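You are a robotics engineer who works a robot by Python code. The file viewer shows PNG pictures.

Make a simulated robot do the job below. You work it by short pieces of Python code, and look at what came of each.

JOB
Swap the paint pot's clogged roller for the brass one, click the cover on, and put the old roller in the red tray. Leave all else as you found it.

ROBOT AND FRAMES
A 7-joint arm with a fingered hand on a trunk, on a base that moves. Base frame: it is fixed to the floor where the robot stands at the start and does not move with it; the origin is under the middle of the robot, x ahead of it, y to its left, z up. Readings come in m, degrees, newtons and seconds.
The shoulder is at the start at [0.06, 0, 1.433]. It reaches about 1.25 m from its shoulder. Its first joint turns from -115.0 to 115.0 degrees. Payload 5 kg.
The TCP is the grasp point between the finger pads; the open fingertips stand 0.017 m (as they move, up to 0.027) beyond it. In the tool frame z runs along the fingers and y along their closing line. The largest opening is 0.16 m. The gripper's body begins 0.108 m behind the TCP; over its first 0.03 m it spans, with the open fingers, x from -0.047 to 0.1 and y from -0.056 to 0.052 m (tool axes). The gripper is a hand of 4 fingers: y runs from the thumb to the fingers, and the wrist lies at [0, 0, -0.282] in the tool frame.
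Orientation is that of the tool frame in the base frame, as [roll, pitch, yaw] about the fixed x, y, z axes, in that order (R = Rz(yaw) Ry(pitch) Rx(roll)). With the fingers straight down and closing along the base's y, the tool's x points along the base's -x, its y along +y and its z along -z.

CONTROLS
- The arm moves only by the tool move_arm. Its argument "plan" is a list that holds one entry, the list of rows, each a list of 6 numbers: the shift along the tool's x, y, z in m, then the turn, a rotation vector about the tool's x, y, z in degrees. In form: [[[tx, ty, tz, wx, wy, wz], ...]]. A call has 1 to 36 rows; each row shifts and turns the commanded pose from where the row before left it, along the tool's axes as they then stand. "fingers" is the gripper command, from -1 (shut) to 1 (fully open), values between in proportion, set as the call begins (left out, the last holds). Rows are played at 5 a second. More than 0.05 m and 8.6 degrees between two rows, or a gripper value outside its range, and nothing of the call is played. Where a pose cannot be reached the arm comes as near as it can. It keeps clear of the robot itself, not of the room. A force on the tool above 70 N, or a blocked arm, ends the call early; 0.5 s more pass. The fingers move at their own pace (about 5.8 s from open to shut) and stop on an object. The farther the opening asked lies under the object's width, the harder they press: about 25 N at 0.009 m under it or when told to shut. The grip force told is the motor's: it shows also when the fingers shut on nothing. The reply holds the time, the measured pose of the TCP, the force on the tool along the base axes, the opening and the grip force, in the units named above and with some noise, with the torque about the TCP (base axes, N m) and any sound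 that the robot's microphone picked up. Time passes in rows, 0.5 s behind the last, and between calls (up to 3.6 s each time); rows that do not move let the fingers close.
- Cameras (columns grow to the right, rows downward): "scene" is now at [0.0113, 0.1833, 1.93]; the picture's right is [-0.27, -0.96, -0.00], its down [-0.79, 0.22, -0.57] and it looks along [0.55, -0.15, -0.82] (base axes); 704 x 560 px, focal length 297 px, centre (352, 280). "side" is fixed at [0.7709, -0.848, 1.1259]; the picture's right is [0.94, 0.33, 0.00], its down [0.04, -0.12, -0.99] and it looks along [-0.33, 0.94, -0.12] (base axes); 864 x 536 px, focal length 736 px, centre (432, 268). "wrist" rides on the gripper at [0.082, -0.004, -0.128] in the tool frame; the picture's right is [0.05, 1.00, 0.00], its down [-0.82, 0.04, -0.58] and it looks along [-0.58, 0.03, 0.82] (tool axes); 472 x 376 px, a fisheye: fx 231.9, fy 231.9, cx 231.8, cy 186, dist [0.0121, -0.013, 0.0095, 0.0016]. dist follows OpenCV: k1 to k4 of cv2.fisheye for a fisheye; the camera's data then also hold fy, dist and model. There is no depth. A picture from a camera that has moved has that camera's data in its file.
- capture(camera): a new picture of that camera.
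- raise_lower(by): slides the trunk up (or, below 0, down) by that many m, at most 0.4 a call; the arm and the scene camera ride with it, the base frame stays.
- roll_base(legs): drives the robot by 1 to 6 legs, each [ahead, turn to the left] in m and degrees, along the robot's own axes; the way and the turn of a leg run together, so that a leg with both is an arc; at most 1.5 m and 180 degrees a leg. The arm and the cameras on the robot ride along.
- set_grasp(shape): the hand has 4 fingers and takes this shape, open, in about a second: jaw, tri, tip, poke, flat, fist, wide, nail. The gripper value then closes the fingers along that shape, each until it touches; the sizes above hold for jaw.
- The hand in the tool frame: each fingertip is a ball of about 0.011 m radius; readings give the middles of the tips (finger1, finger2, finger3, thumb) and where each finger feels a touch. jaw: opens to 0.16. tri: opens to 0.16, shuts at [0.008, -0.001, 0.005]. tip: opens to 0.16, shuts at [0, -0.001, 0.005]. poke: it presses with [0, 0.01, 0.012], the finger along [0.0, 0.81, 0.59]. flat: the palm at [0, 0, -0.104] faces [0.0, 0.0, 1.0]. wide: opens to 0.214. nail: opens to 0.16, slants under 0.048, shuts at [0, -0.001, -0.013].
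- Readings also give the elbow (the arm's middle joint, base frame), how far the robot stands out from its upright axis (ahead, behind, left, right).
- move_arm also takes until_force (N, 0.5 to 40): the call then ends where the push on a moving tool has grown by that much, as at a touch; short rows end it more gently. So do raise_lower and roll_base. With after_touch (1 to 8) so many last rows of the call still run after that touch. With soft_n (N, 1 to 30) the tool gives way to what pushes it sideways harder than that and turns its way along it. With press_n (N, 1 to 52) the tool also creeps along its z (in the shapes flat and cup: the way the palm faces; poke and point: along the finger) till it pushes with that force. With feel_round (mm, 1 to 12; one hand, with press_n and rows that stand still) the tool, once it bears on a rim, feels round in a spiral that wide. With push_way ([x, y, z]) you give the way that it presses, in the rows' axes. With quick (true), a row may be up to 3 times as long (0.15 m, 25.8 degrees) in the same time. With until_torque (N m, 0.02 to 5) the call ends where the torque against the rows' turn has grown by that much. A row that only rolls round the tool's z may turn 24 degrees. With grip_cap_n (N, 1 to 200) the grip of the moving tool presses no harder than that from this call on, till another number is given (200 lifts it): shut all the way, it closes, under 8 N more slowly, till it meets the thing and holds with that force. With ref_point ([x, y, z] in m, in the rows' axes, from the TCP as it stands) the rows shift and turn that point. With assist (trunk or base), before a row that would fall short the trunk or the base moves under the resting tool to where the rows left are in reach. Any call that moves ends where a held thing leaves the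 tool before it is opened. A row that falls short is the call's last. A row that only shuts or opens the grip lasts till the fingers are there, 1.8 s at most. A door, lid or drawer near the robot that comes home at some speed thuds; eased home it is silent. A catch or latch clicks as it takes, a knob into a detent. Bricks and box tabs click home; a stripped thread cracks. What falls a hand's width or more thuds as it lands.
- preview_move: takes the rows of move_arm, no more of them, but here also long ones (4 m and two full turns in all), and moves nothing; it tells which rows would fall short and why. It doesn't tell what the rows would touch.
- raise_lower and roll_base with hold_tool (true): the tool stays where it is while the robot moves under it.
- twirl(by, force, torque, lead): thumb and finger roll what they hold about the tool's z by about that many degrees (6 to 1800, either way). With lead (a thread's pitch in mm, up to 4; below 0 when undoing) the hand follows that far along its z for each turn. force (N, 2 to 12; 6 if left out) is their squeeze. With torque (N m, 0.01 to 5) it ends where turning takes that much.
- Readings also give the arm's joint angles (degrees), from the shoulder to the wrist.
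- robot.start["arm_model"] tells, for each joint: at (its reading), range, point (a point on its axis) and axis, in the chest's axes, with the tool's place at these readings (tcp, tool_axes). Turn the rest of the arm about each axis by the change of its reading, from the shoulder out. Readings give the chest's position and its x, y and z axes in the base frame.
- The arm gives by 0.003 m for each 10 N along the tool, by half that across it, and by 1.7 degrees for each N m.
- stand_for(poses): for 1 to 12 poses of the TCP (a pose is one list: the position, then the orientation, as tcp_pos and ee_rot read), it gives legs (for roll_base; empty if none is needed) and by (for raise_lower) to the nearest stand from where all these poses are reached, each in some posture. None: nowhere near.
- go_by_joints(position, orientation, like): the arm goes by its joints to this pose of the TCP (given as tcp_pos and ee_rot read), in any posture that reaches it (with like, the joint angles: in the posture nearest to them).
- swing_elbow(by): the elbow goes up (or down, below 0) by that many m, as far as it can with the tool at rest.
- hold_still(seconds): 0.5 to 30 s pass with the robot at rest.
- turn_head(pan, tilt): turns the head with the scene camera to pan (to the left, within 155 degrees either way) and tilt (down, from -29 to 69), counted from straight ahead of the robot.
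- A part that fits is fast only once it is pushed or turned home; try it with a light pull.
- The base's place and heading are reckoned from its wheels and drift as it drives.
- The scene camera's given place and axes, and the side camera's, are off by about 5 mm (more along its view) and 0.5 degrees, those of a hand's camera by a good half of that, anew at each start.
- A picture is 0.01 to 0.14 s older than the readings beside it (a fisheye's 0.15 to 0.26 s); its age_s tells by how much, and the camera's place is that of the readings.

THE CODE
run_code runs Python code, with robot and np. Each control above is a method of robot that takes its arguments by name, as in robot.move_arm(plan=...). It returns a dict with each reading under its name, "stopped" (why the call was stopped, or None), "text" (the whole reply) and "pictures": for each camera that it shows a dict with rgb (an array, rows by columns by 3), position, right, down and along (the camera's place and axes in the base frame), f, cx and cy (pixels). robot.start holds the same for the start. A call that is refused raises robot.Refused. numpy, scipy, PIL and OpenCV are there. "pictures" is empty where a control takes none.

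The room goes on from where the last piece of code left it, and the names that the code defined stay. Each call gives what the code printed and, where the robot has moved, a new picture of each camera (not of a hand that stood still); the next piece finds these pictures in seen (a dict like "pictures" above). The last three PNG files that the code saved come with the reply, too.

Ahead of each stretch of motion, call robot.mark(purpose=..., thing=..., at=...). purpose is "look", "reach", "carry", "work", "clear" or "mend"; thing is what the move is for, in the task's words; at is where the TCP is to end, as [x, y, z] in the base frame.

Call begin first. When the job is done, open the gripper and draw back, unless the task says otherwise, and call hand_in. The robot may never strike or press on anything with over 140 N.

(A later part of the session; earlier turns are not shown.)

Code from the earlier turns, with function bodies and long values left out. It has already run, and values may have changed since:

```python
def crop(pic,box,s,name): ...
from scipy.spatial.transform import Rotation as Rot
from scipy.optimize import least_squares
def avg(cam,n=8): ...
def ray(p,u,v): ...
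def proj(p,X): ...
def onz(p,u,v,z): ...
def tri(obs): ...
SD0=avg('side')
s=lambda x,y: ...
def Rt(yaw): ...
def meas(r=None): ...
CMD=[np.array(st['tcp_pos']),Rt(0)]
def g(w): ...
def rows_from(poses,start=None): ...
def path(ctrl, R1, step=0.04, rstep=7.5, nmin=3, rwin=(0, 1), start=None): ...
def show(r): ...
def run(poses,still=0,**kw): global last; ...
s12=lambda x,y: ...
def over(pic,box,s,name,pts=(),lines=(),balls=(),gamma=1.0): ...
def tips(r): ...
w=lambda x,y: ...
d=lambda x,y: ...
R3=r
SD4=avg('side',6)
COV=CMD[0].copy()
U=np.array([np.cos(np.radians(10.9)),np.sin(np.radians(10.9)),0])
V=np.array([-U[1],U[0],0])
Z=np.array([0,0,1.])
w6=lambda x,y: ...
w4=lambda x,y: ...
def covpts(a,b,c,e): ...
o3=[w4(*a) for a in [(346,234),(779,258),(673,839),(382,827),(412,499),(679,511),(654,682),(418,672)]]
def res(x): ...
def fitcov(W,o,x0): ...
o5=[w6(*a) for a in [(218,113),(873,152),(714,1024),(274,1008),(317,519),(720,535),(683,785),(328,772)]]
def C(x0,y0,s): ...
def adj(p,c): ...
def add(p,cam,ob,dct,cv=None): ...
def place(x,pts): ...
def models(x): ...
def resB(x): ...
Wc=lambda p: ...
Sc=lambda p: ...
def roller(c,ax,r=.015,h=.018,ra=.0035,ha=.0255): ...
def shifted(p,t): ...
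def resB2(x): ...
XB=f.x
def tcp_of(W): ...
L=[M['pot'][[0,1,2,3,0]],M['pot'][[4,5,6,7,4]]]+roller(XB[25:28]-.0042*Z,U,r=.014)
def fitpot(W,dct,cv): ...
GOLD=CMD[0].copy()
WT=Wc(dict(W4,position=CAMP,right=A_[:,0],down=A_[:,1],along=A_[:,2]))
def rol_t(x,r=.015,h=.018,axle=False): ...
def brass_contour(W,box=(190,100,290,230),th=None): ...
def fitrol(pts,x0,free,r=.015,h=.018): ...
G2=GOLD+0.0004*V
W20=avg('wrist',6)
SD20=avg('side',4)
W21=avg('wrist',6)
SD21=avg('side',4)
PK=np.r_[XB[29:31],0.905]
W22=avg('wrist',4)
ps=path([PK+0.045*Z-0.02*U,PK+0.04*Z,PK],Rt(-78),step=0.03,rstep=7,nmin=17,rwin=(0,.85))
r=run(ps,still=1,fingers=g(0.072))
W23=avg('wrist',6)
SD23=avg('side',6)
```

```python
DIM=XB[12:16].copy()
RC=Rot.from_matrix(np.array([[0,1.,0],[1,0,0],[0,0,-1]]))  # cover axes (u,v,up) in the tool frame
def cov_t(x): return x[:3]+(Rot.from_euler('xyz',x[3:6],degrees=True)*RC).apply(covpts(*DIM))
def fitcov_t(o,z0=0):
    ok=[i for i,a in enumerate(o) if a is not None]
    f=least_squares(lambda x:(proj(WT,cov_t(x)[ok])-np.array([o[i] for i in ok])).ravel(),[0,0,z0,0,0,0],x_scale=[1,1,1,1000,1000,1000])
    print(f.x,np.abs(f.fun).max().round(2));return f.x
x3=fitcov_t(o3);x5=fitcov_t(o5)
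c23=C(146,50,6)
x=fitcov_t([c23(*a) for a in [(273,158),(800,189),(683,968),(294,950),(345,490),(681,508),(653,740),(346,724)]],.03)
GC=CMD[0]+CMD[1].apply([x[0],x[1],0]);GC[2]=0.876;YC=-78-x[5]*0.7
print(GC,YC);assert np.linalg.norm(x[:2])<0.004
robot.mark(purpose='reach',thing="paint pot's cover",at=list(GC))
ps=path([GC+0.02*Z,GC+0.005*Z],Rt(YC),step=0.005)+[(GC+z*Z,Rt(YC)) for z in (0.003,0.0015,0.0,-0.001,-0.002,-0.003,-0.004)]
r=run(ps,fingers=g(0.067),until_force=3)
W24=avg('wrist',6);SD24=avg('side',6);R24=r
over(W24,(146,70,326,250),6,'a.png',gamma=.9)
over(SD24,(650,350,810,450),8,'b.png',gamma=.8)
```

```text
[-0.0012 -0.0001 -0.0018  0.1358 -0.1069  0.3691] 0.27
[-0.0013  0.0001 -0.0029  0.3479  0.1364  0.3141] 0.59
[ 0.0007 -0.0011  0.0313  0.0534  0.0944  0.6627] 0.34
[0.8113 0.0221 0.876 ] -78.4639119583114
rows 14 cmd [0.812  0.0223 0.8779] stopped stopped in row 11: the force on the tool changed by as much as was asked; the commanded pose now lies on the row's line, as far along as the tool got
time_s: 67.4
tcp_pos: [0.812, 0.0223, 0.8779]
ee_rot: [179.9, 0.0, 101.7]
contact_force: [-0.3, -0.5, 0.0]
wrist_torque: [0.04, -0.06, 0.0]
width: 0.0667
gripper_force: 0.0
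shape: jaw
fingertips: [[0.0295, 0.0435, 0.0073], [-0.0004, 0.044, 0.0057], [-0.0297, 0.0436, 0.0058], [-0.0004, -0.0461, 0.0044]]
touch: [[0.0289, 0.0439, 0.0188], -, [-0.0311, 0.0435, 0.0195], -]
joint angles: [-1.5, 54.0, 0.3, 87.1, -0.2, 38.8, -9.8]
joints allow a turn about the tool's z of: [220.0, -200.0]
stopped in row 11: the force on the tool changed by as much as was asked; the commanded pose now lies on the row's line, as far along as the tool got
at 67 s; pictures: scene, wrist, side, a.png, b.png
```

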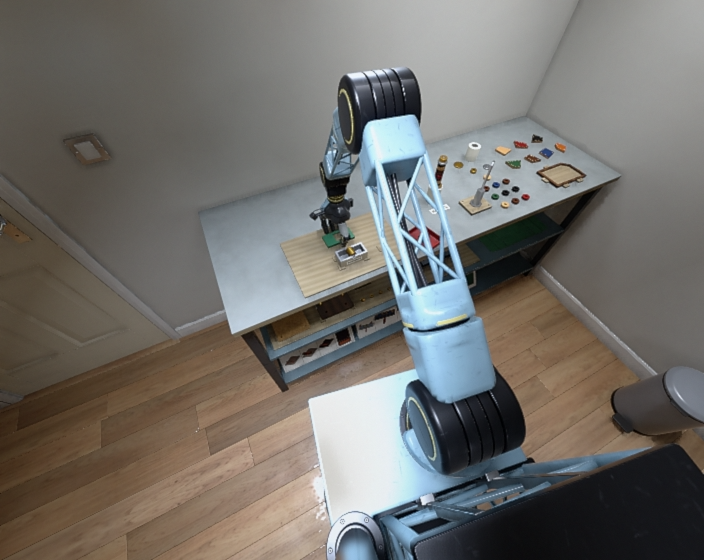

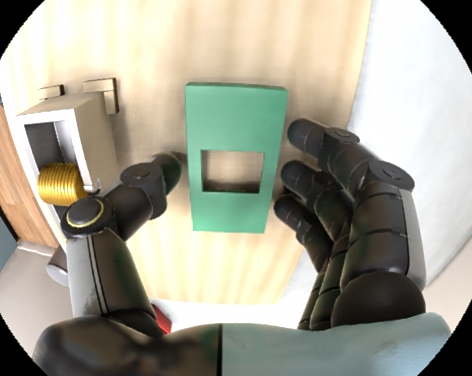

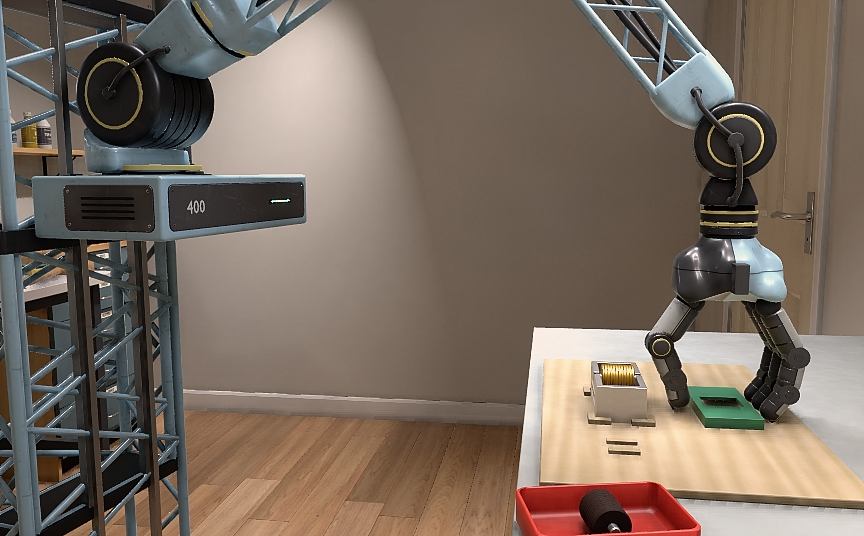

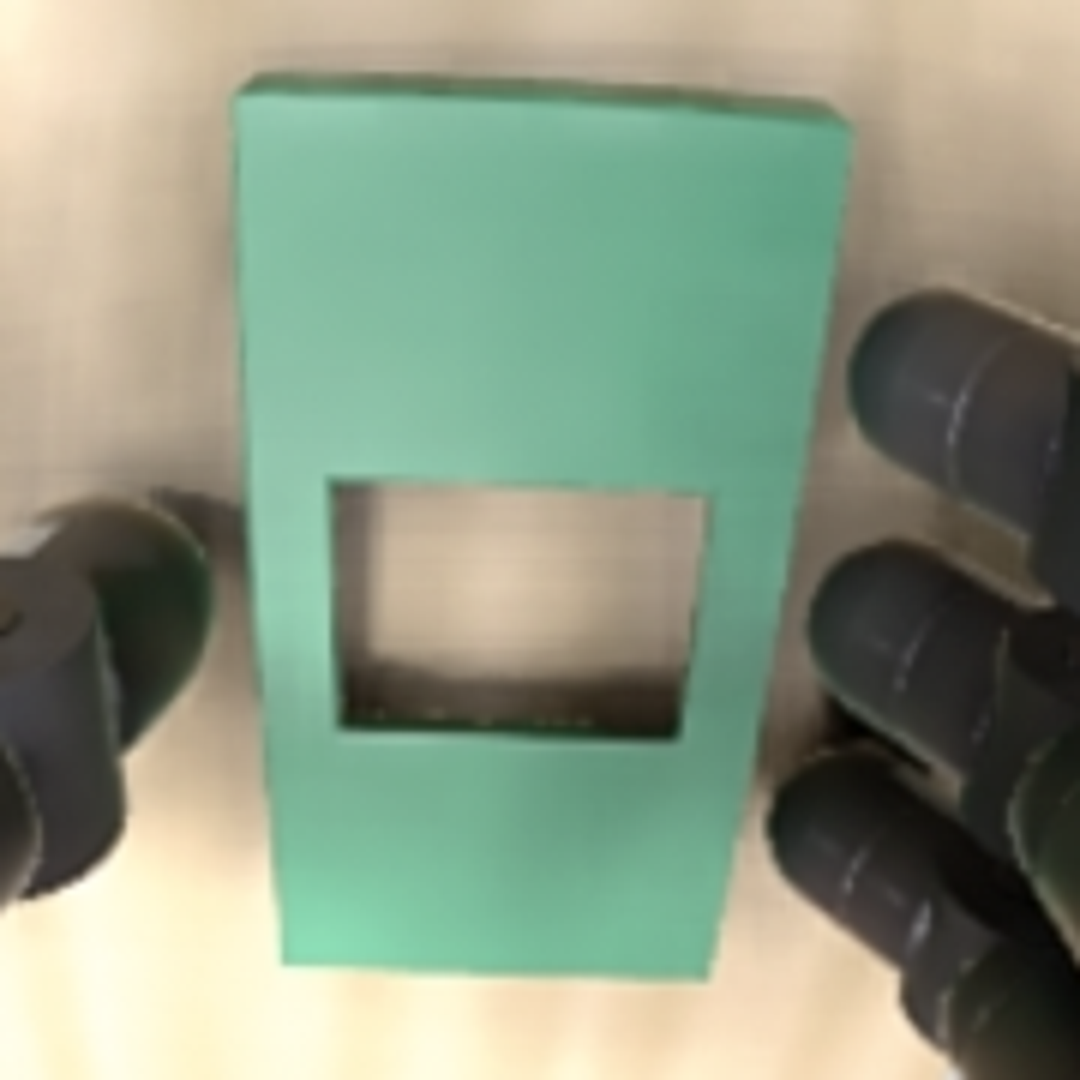

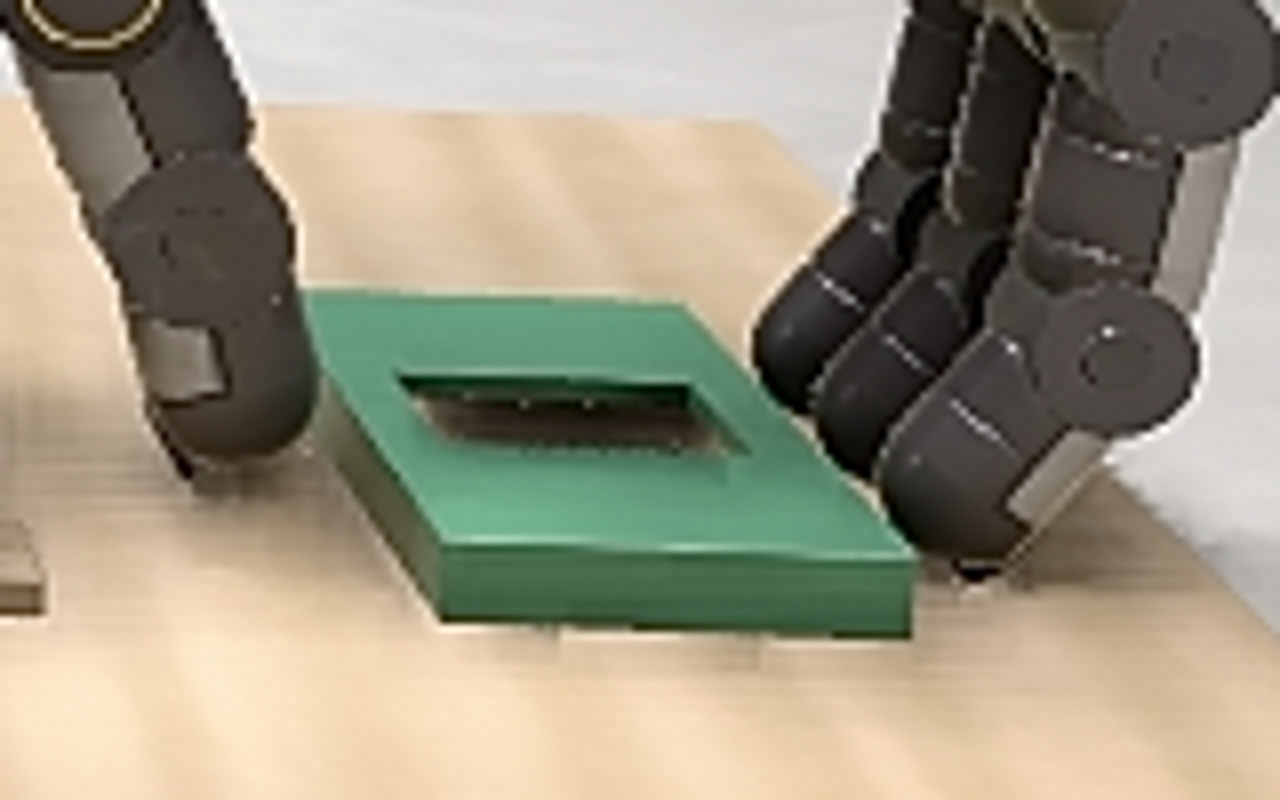

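```python
x24=fitcov_t([w6(*a) for a in [(234,95),(855,128),(711,981),(281,965),(326,476),(714,493),(683,744),(336,733)]],.006)
c24=C(650,350,8)
p,R=meas(R24)
def onplane(P_,uv,p,n):
    d=ray(P_,*uv);o=P_['position'];return o+d*((p-o)@n)/(d@n)
for n_,uv,xx in [('thumbnail',(190,480),-.006),('thumb bottom',(245,458),0),('f3 nail',(975,583),-.035),('f3 bottom',(955,560),-.03),('cov top L',(442,545),-.058),('cov bot L',(442,620),-.058),('cov top R',(913,555),-.058),('cov bot R',(910,638),-.058)]:
    print(n_,R.inv().apply(onplane(Sc(SD24),c24(*uv),p+R.apply([xx,0,0]),R.apply([1,0,0]))-p))
```

```text
[-0.0007  0.0002  0.0047  0.2996 -0.1143  0.1429] 0.6
thumbnail [-0.006  -0.0521  0.0171]
thumb bottom [-0.     -0.0435  0.0155]
f3 nail [-0.035   0.0451  0.0181]
f3 bottom [-0.03    0.0439  0.0167]
cov top L [-0.058  -0.0292  0.0081]
cov bot L [-0.058  -0.0288  0.0184]
cov top R [-0.058  0.03   0.007]
cov bot R [-0.058   0.0302  0.0183]
at 67 s; pictures: none, as the robot has not moved
```

```python
CMD[0]=np.array([GC[0],GC[1],0.8779])
r=run([],still=3,fingers=g(0.045),grip_cap_n=12)
W25=avg('wrist',6);SD25=avg('side',6);R25=r
over(W25,(146,70,326,250),6,'a.png',gamma=.9)
over(SD25,(650,350,810,450),8,'b.png',gamma=.8)
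```

```text
rows 3 cmd [0.8113 0.0221 0.8779] stopped None
time_s: 68.8
tcp_pos: [0.8119, 0.0224, 0.8781]
ee_rot: [-179.9, -0.2, 101.8]
contact_force: [-0.2, -0.6, -0.1]
mean force: [0.13, 0.12, 0.92]
wrist_torque: [0.0, 0.04, 0.03]
width: 0.055
gripper_force: 12.1
shape: jaw
fingertips: [[0.03, 0.0381, 0.0061], [0.0005, 0.038, 0.0063], [-0.0301, 0.0373, 0.0053], [-0.001, -0.0402, 0.0041]]
touch: [[0.0295, 0.029, 0.0073], [-0.0005, 0.029, 0.0068], [-0.0305, 0.0293, 0.0062], [-0.0003, -0.0312, 0.0065]]
joint angles: [-1.6, 54.0, 0.2, 87.0, -0.3, 39.1, -9.8]
joints allow a turn about the tool's z of: [220.0, -200.0]
at 69 s; pictures: scene, wrist, side, a.png, b.png
```

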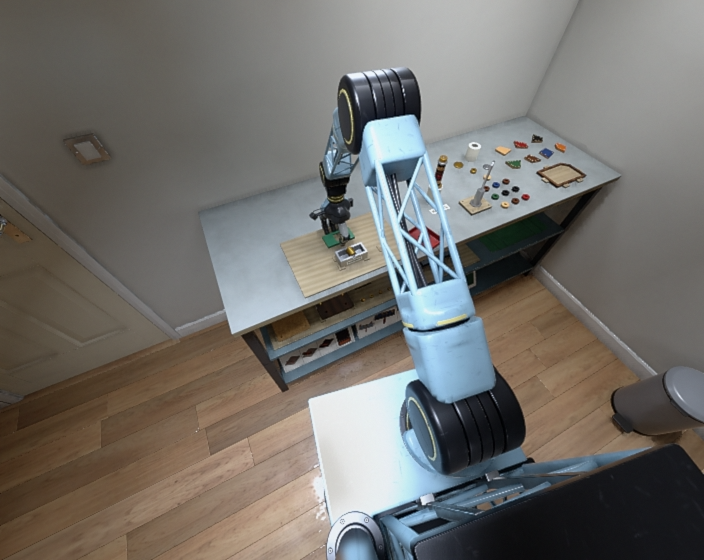

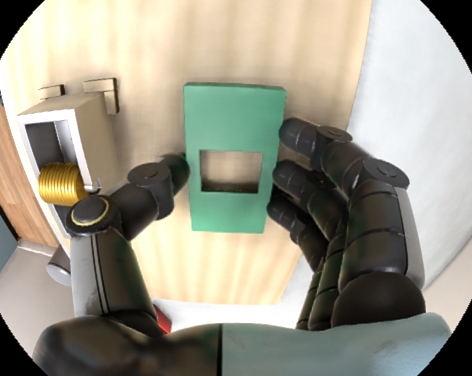

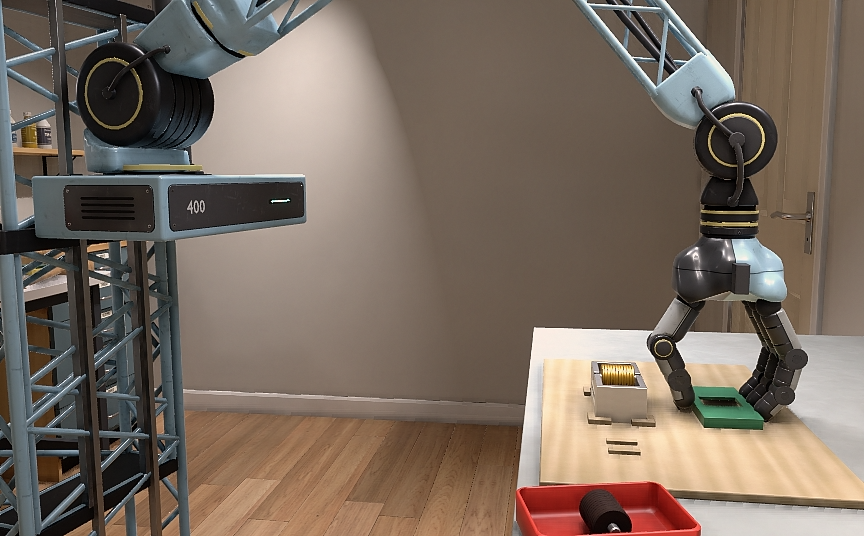

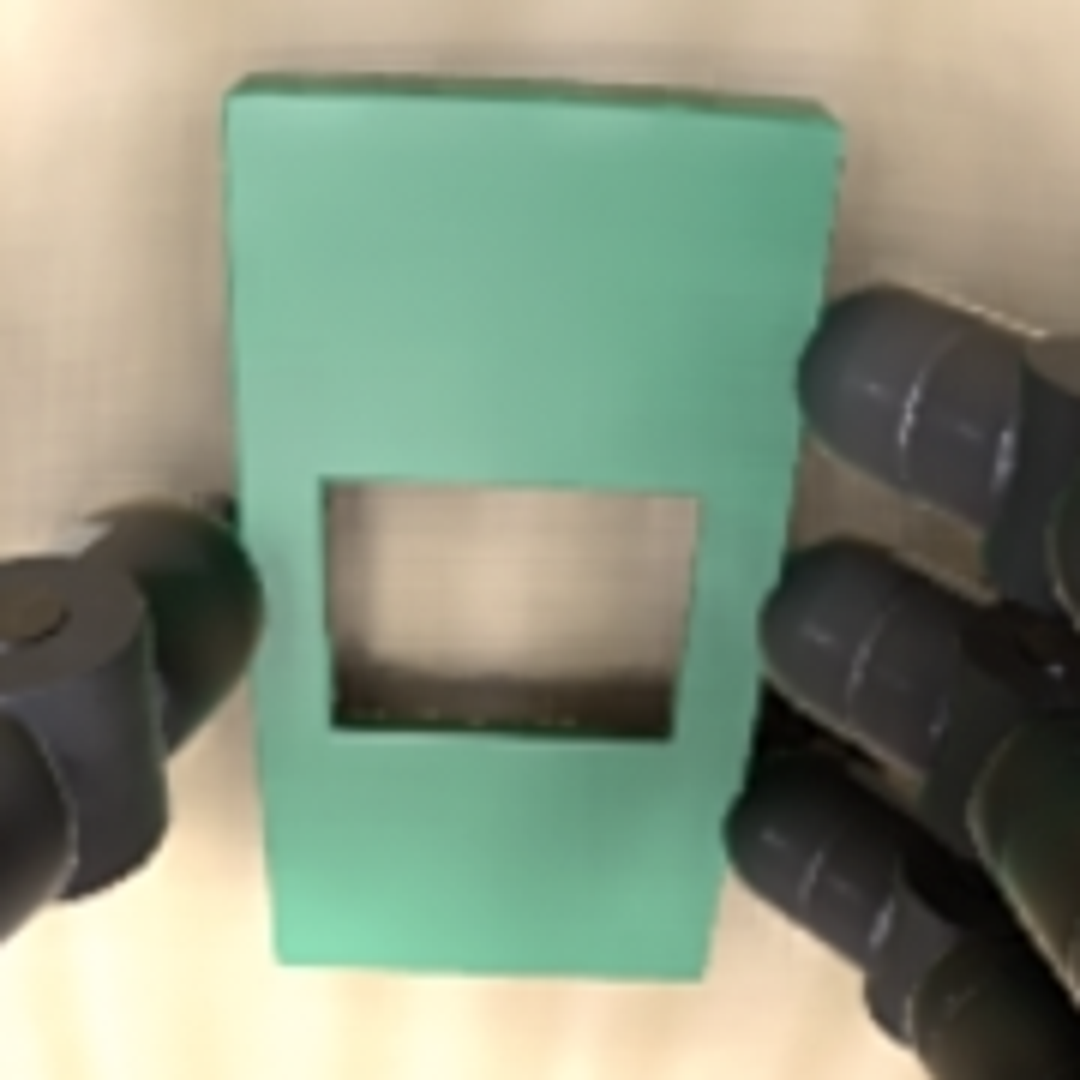

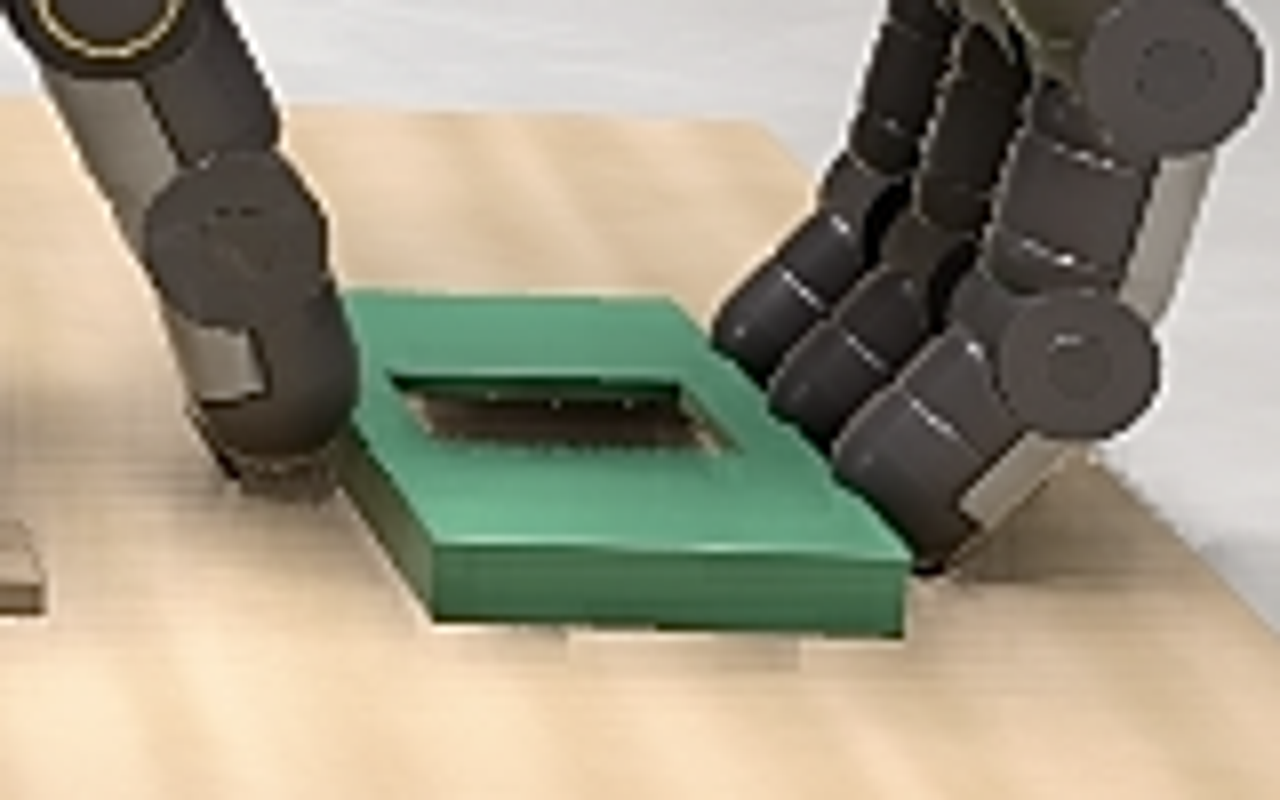

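```python
robot.mark(purpose='carry',thing="paint pot's cover",at=list(COV+0.007*Z))
p0=CMD[0].copy()
r=run([(p0+z*Z,Rt(YC)) for z in (0.002,0.006,0.012,0.017)],still=2)
W26=avg('wrist',6);SD26=avg('side',6);R26=r
over(W26,(146,70,326,250),6,'a.png',gamma=.9)
over(SD26,(650,350,810,450),8,'b.png',gamma=.8)
```

```text
rows 6 cmd [0.8113 0.0221 0.8949] stopped None
time_s: 70.4
tcp_pos: [0.8112, 0.0222, 0.8942]
ee_rot: [-180.0, -0.2, 101.8]
contact_force: [0.5, -0.5, 0.0]
mean force: [-0.08, -0.18, -0.42]
wrist_torque: [-0.03, -0.02, 0.0]
width: 0.0545
gripper_force: 11.8
shape: jaw
fingertips: [[0.0299, 0.0374, 0.0058], [0.0005, 0.0376, 0.0061], [-0.0294, 0.0369, 0.0059], [-0.001, -0.0402, 0.0041]]
touch: [[0.0293, 0.029, 0.0069], [-0.0007, 0.0291, 0.0076], [-0.0301, 0.0291, 0.0066], [-0.0005, -0.0314, 0.0082]]
joint angles: [-1.5, 52.5, 0.3, 87.5, -0.3, 40.1, -9.8]
joints allow a turn about the tool's z of: [220.0, -200.0]
at 70 s; pictures: scene, wrist, side, a.png, b.png
```

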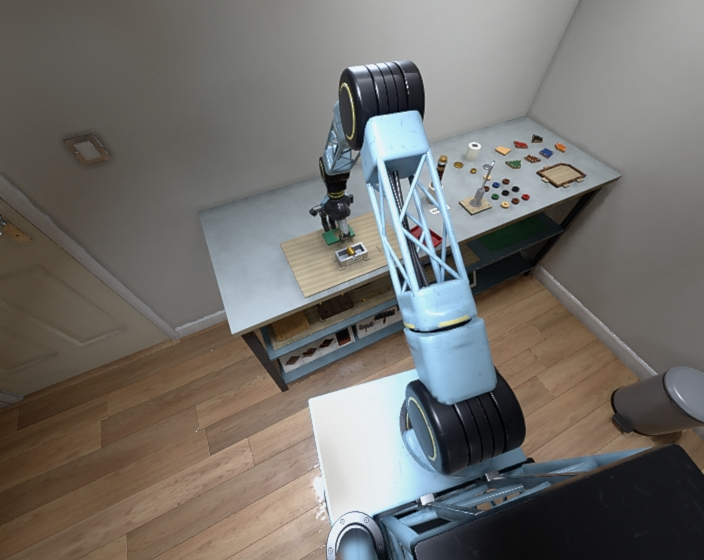

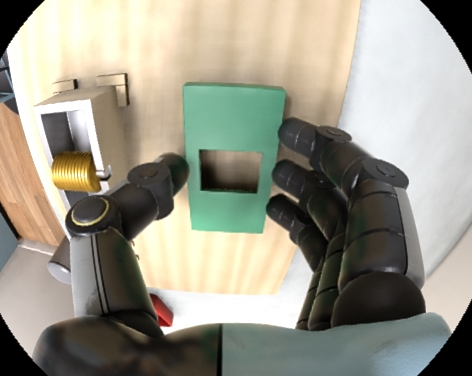

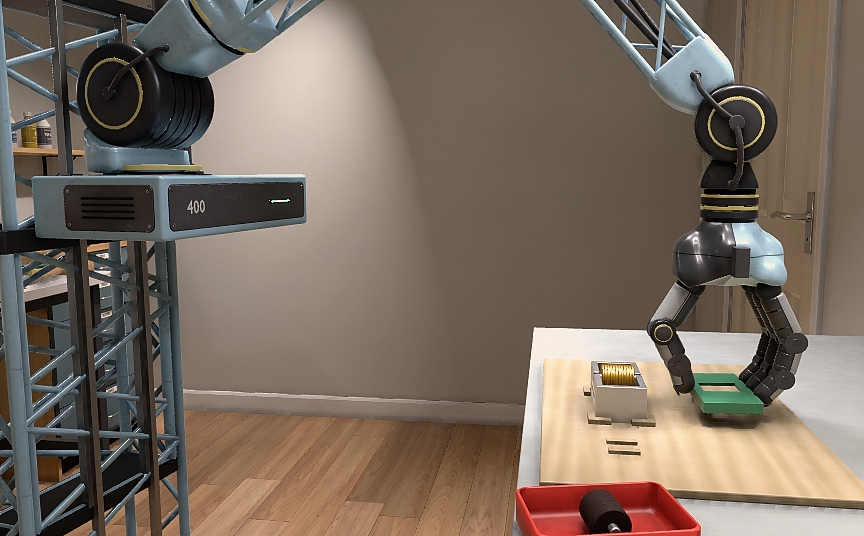

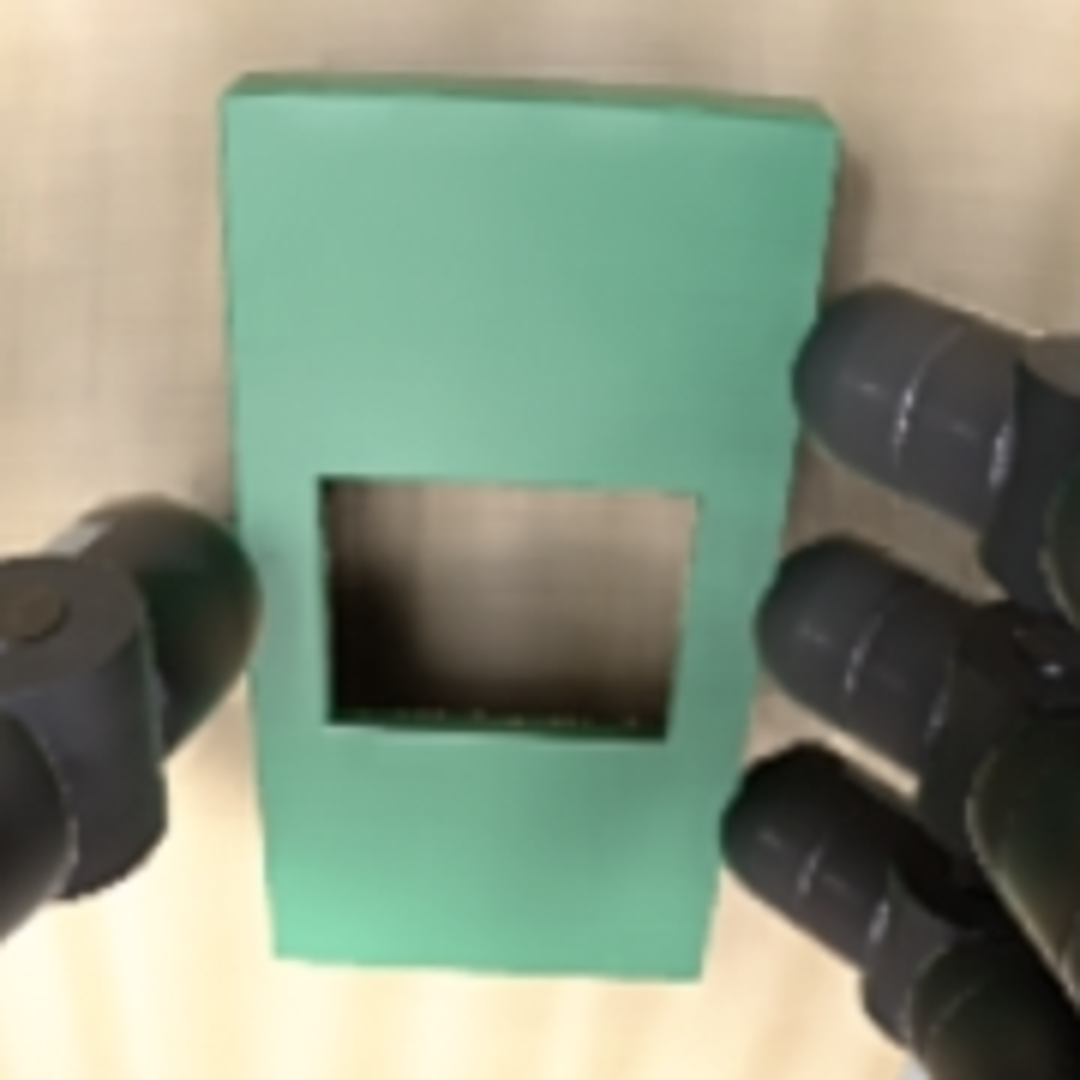

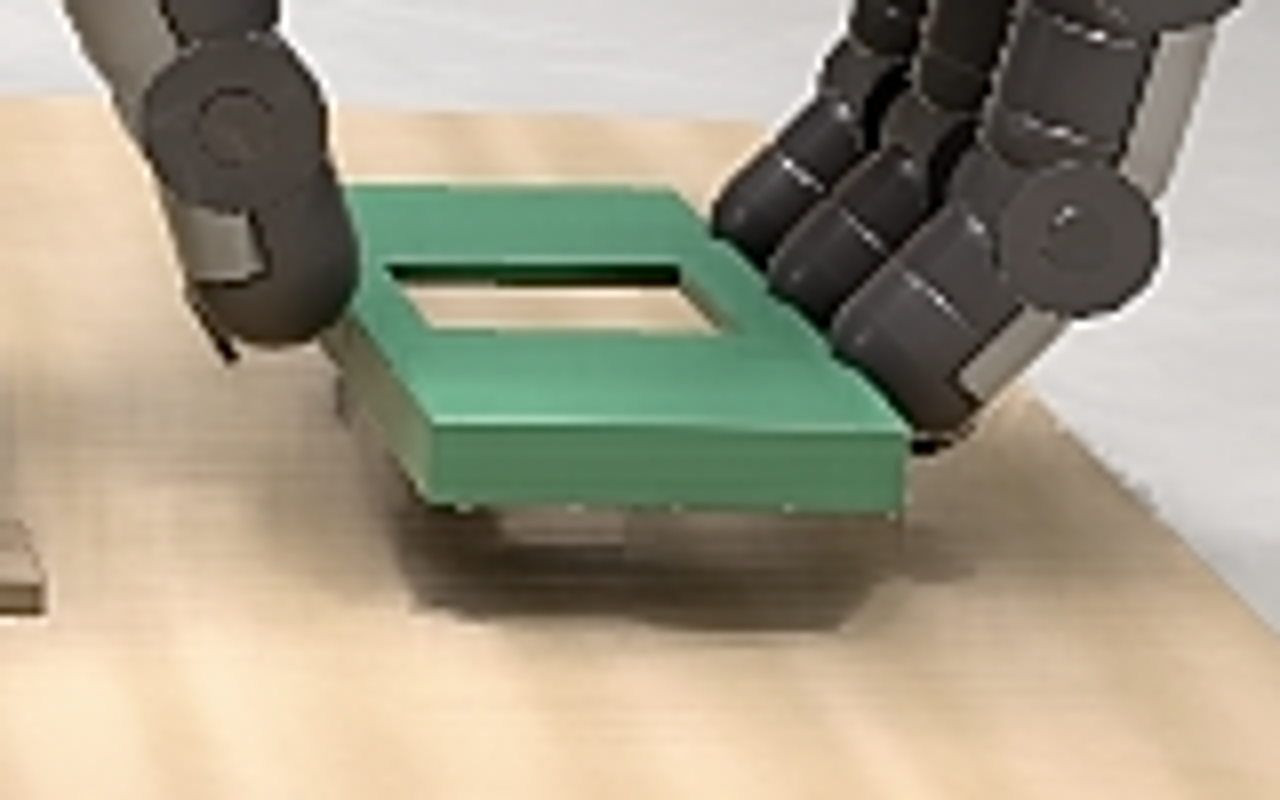

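```python
x26=fitcov_t([w6(*a) for a in [(221,94),(842,129),(701,980),(273,959),(315,474),(702,493),(670,745),(327,729)]],.006)
p3=meas(R3)[0]
SEAT=p3+Rt(-79).apply(x3[:3]-x26[:3]);YS=-79.2+(x26[5]-x3[5]);print(SEAT,YS)
p0=CMD[0].copy();T_=SEAT+0.013*Z
ps=path([p0+0.06*Z,p0+0.07*Z-0.03*U,T_+0.04*Z,T_+0.02*Z,T_],Rt(YS),step=0.02)
print(np.array([[(p-SEAT)@U,(p-SEAT)[2]] for p,_ in ps]))
r=run(ps,still=2)
W27=avg('wrist',6);SD27=avg('side',6);R27=r
over(W27,(146,70,326,250),6,'a.png',gamma=.9)
over(SD27,(560,330,680,435),9,'b.png',gamma=.8)
over(Wc(W27),(146,40,326,220),6,'c.png',gamma=1.5,lines=L)
```

```text
[-0.0008 -0.0011  0.0051 -0.7045  0.1751  0.1518] 0.49
[0.7    0.0005 0.9087] -79.4172282947771
[[ 0.1133 -0.0107]
 [ 0.1127 -0.0013]
 [ 0.1094  0.014 ]
 [ 0.0996  0.0299]
 [ 0.0841  0.0403]
 [ 0.066   0.0454]
 [ 0.0473  0.0465]
 [ 0.0287  0.0441]
 [ 0.0112  0.0372]
 [ 0.0014  0.0254]
 [ 0.      0.0161]
 [ 0.      0.013 ]]
rows 14 cmd [0.7    0.0005 0.9217] stopped None
time_s: 73.3
tcp_pos: [0.7004, 0.0027, 0.9216]
ee_rot: [-179.7, -0.2, 100.6]
contact_force: [-0.6, 0.4, -0.8]
mean force: [0.31, -0.25, -0.66]
wrist_torque: [0.04, -0.01, -0.03]
width: 0.0544
gripper_force: 12.1
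shape: jaw
fingertips: [[0.0299, 0.0374, 0.0058], [0.0005, 0.0376, 0.0061], [-0.0294, 0.0369, 0.0059], [-0.001, -0.0402, 0.0041]]
touch: [[0.0298, 0.0295, 0.0071], [0.0005, 0.0292, 0.007], [-0.0295, 0.0295, 0.0071], [0.0003, -0.031, 0.0084]]
joint angles: [0.2, 41.9, 0.4, 106.9, -0.1, 31.4, -10.6]
joints allow a turn about the tool's z of: [230.0, -210.0]
at 73 s; pictures: scene, wrist, side, a.png, b.png, c.png
```

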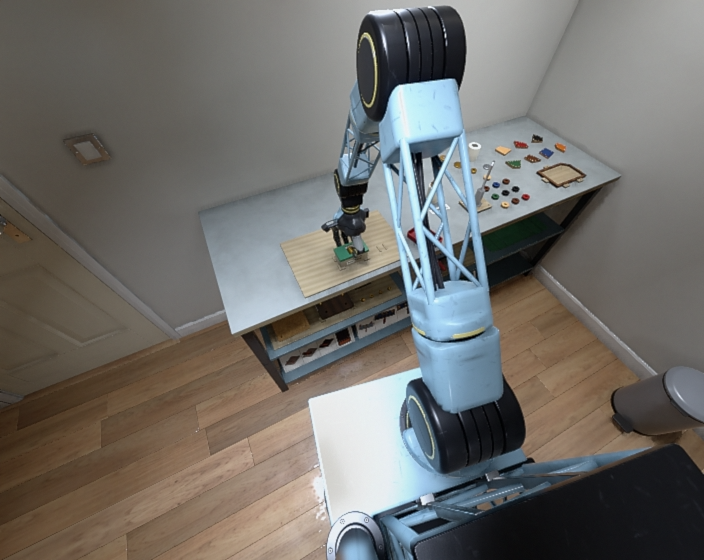

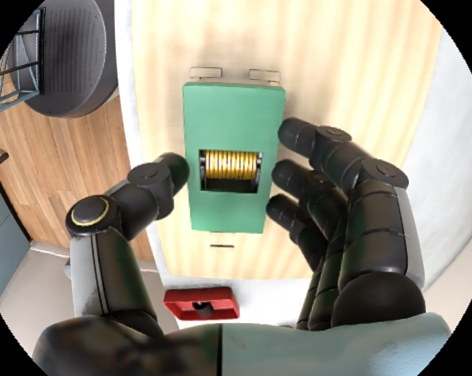

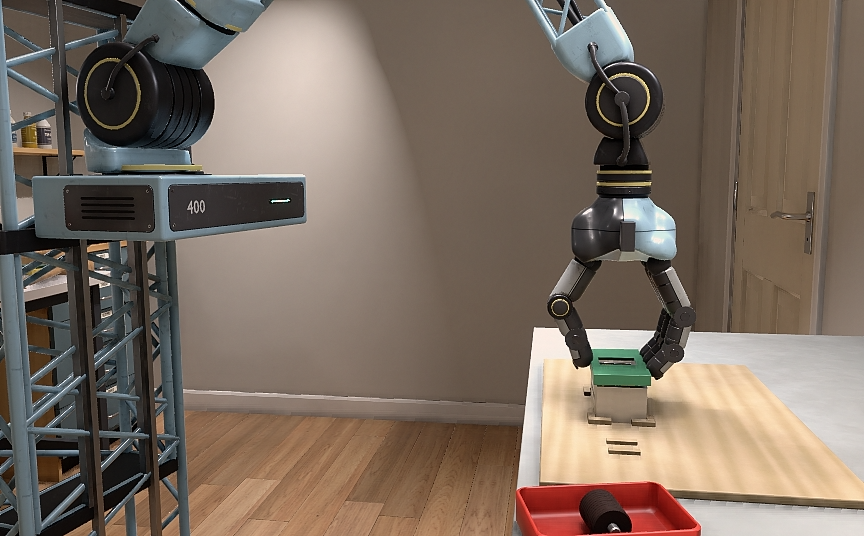

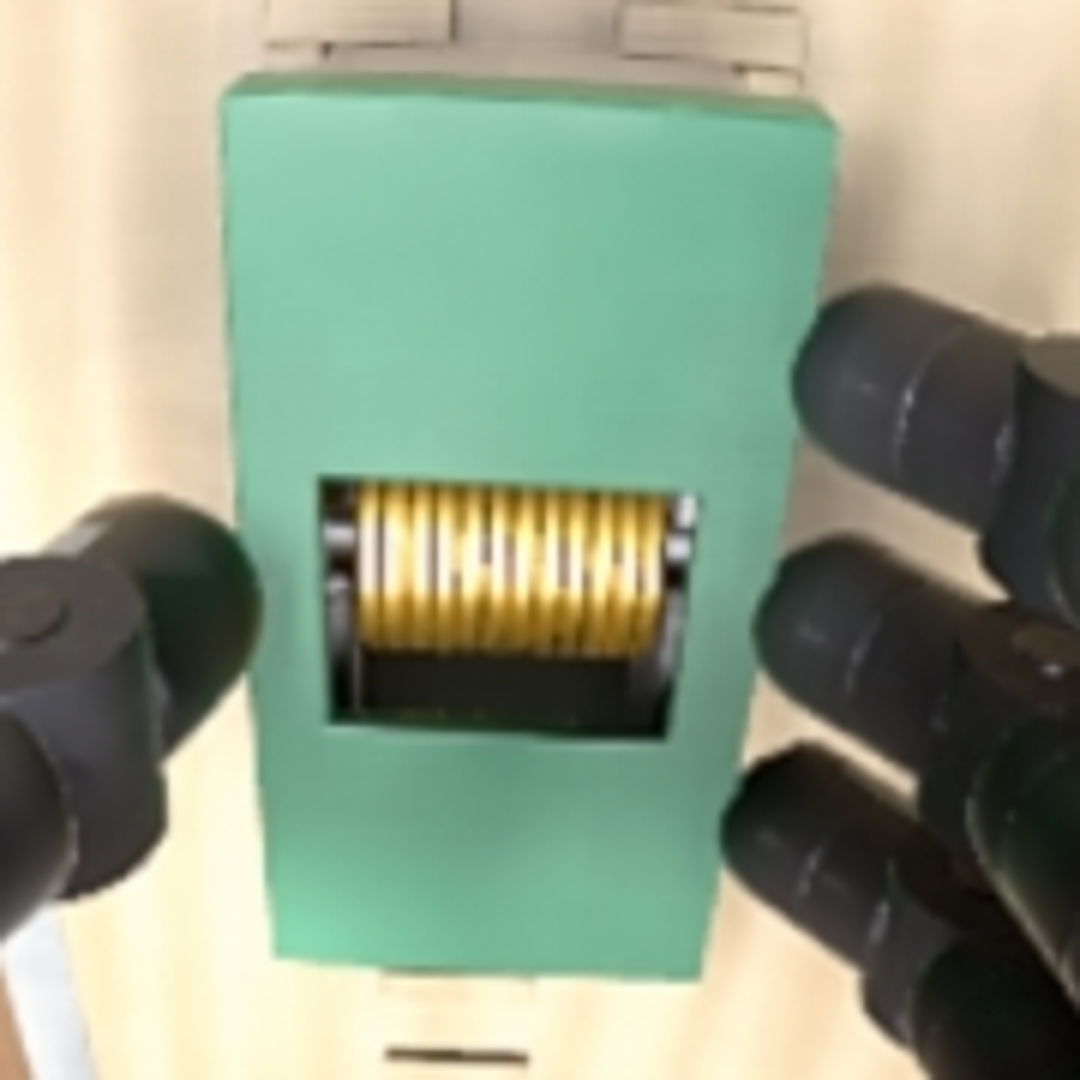

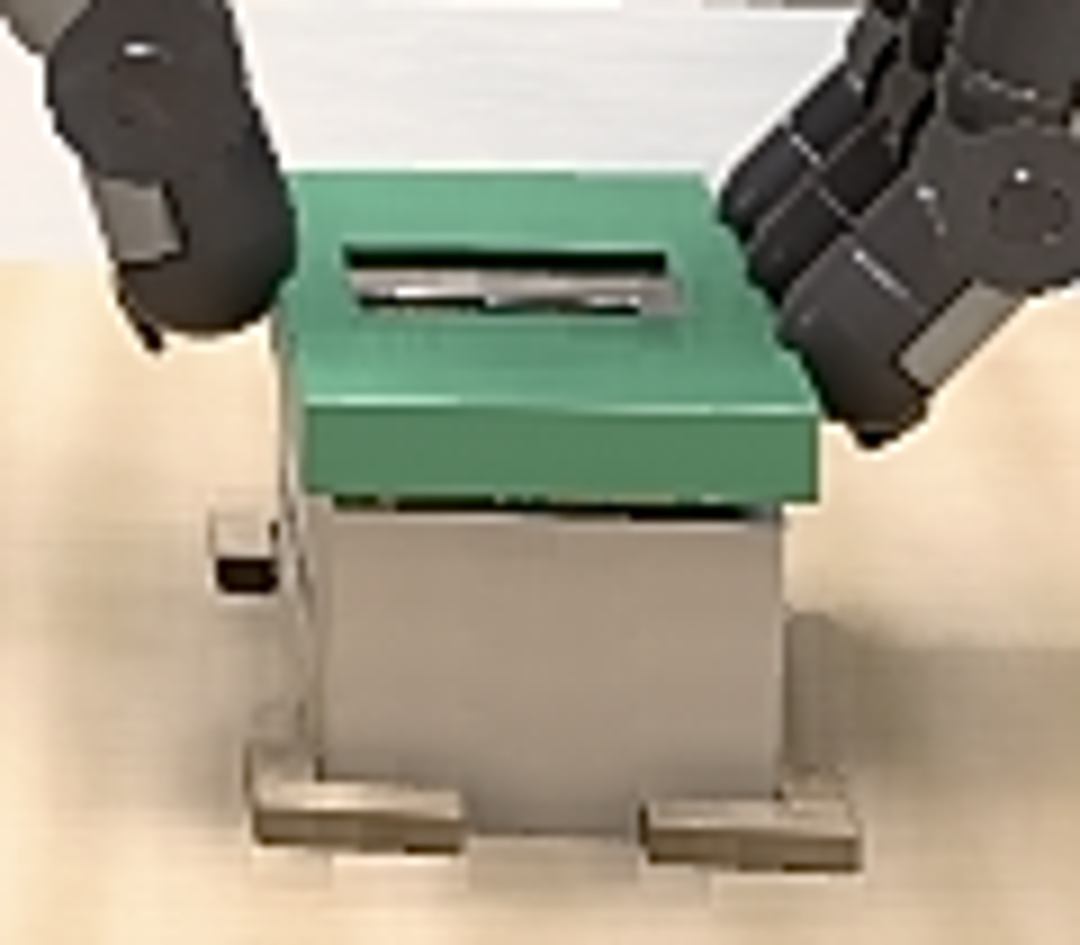

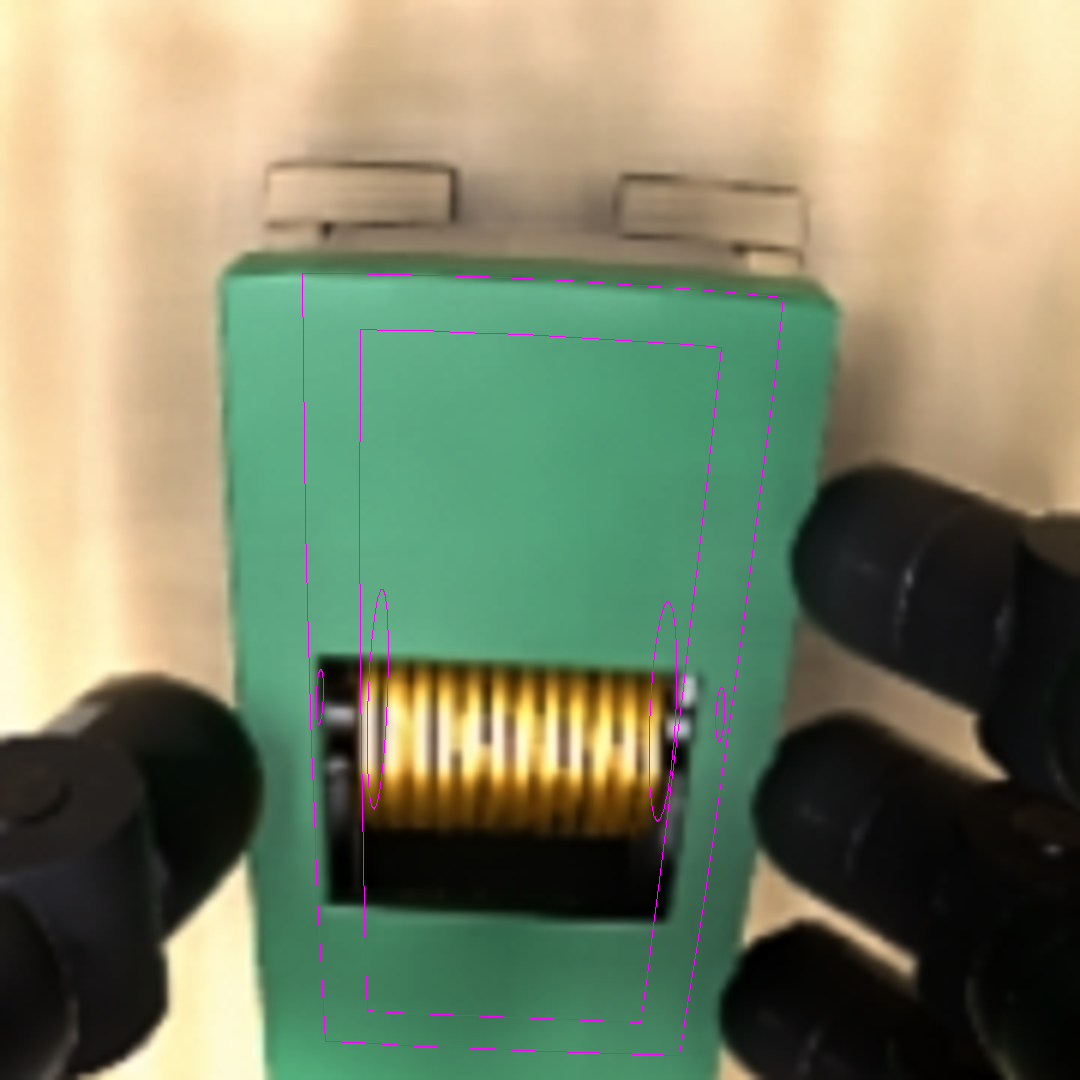

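```python
c27=C(146,40,6)
A3=[w4(*a) for a in [(363,162),(498,161),(498,204),(624,169),(621,211),(759,183),(404,208),(711,225),(453,908),(552,913)]]
A27=[c27(*a) for a in [(269,166),(455,167),(454,223),(621,175),(616,233),(806,191),(327,228),(739,248)]]+[w6(386,1053),w6(529,1059)]
# features in the tool frame of R3
zt=[0.9018-0.8650]*8+[0.9018-0.8615]*2
F=np.array([onz(WT,*a,z) for a,z in zip(A3,zt)]);print(F)
def offs(A,xc,z0):
    def res(y): return np.r_[(proj(WT,y[:3]+Rot.from_rotvec(y[3:],degrees=True).apply(F))-np.array(A)).ravel()/.3,y[3:5]/.2]
    f=least_squares(res,[0,0,z0,0,0,0],x_scale=[1,1,1,1000,1000,1000]);y=f.x;print(y,(f.fun*.3).round(1))
    seat=y[:3]+Rot.from_rotvec(y[3:],degrees=True).apply(x3[:3])
    print('seat minus cover (tool)',seat-xc[:3],'turn',y[3:]+x3[3:]-xc[3:]);return seat-xc[:3],y[3:]+x3[3:]-xc[3:]
x27=fitcov_t([w6(*a) for a in [(221,94),(841,129),(701,980),(273,959),(315,474),(702,493),(670,745),(327,728)]],.006)
dt,dr=offs(A27,x27,.02)
c_=C(560,330,9);d_=C(560,335,7)
pp=XB[21:24]-0.058*V
for a,b in [((304,406),(238,343)),((819,412),(636,353))]:
    e=onplane(Sc(SD27),c_(*a),pp,V)-onplane(Sc(SD0),d_(*b),pp,V);print(e@U,e[2])
print(tcp_of(W27)[0])
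```

```text
[[ 0.0625 -0.0343  0.0368]
 [ 0.0629 -0.0108  0.0368]
 [ 0.0551 -0.0106  0.0368]
 [ 0.0626  0.0109  0.0368]
 [ 0.0549  0.0109  0.0368]
 [ 0.0623  0.0348  0.0368]
 [ 0.0541 -0.0271  0.0368]
 [ 0.0537  0.0271  0.0368]
 [-0.1408 -0.0207  0.0403]
 [-0.1413  0.0087  0.0403]]
[-0.0008 -0.0011  0.0052 -0.8014  0.1148  0.1282] 0.49
[ 0.0001 -0.0002  0.0192  0.0458 -0.2441 -0.1463] [ 0.2  0.  -0.4 -0.4 -0.3 -0.   0.2  0.   0.4 -0.2 -0.2  0.3 -0.3  0.1
  0.3  0.3  0.2 -0.2 -0.  -0.   0.1 -0.4]
seat minus cover (tool) [-0.0002  0.0009  0.0121] turn [ 0.9829 -0.4658  0.0946]
-0.00045741333689108864 0.009831421167365684
-0.0001911453145042856 0.010563049447855022
[ 0.6987 -0.      0.9217]
at 73 s; pictures: none, as the robot has not moved
```

```python
p0=CMD[0].copy();R0=CMD[1];R1=R0*Rot.from_rotvec([0.85,-0.35,0.05],degrees=True)
q=p0+0.0004*U-0.0001*V
ps=[((p0+q)/2-0.0005*Z,R0*Rot.from_rotvec([0.45,-0.2,0.03],degrees=True))]+[(q-z*Z,R1) for z in (0.0012,0.002,0.003,0.0042,0.0056,0.007,0.0084,0.0098,0.011,0.012)]
r=run(ps,until_force=4)
W28=avg('wrist',6);SD28=avg('side',6);R28=r
over(W28,(146,50,326,260),5,'a.png',gamma=1.1)
over(SD28,(560,330,680,435),9,'b.png',gamma=.8)
over(SD4,(560,330,680,435),9,'c.png',gamma=.8)
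```

```text
rows 11 cmd [0.7004 0.0005 0.9097] stopped None
time_s: 75.7
tcp_pos: [0.7002, 0.0018, 0.9108]
ee_rot: [-179.0, 0.4, 100.7]
contact_force: [0.3, 0.3, 2.5]
wrist_torque: [0.03, 0.03, -0.03]
width: 0.0544
gripper_force: 12.2
shape: jaw
fingertips: [[0.0299, 0.0374, 0.0058], [0.0005, 0.0376, 0.0061], [-0.0294, 0.0369, 0.0059], [-0.001, -0.0402, 0.0041]]
touch: [[0.0301, 0.0295, 0.0062], [-0.0001, 0.0293, 0.0058], [-0.0305, 0.0284, 0.0069], [0.0007, -0.0309, 0.0067]]
joint angles: [-0.7, 43.2, -0.4, 106.1, -0.6, 31.7, -9.8]
joints allow a turn about the tool's z of: [230.0, -210.0]
at 76 s; pictures: scene, wrist, side, a.png, b.png, c.png
```

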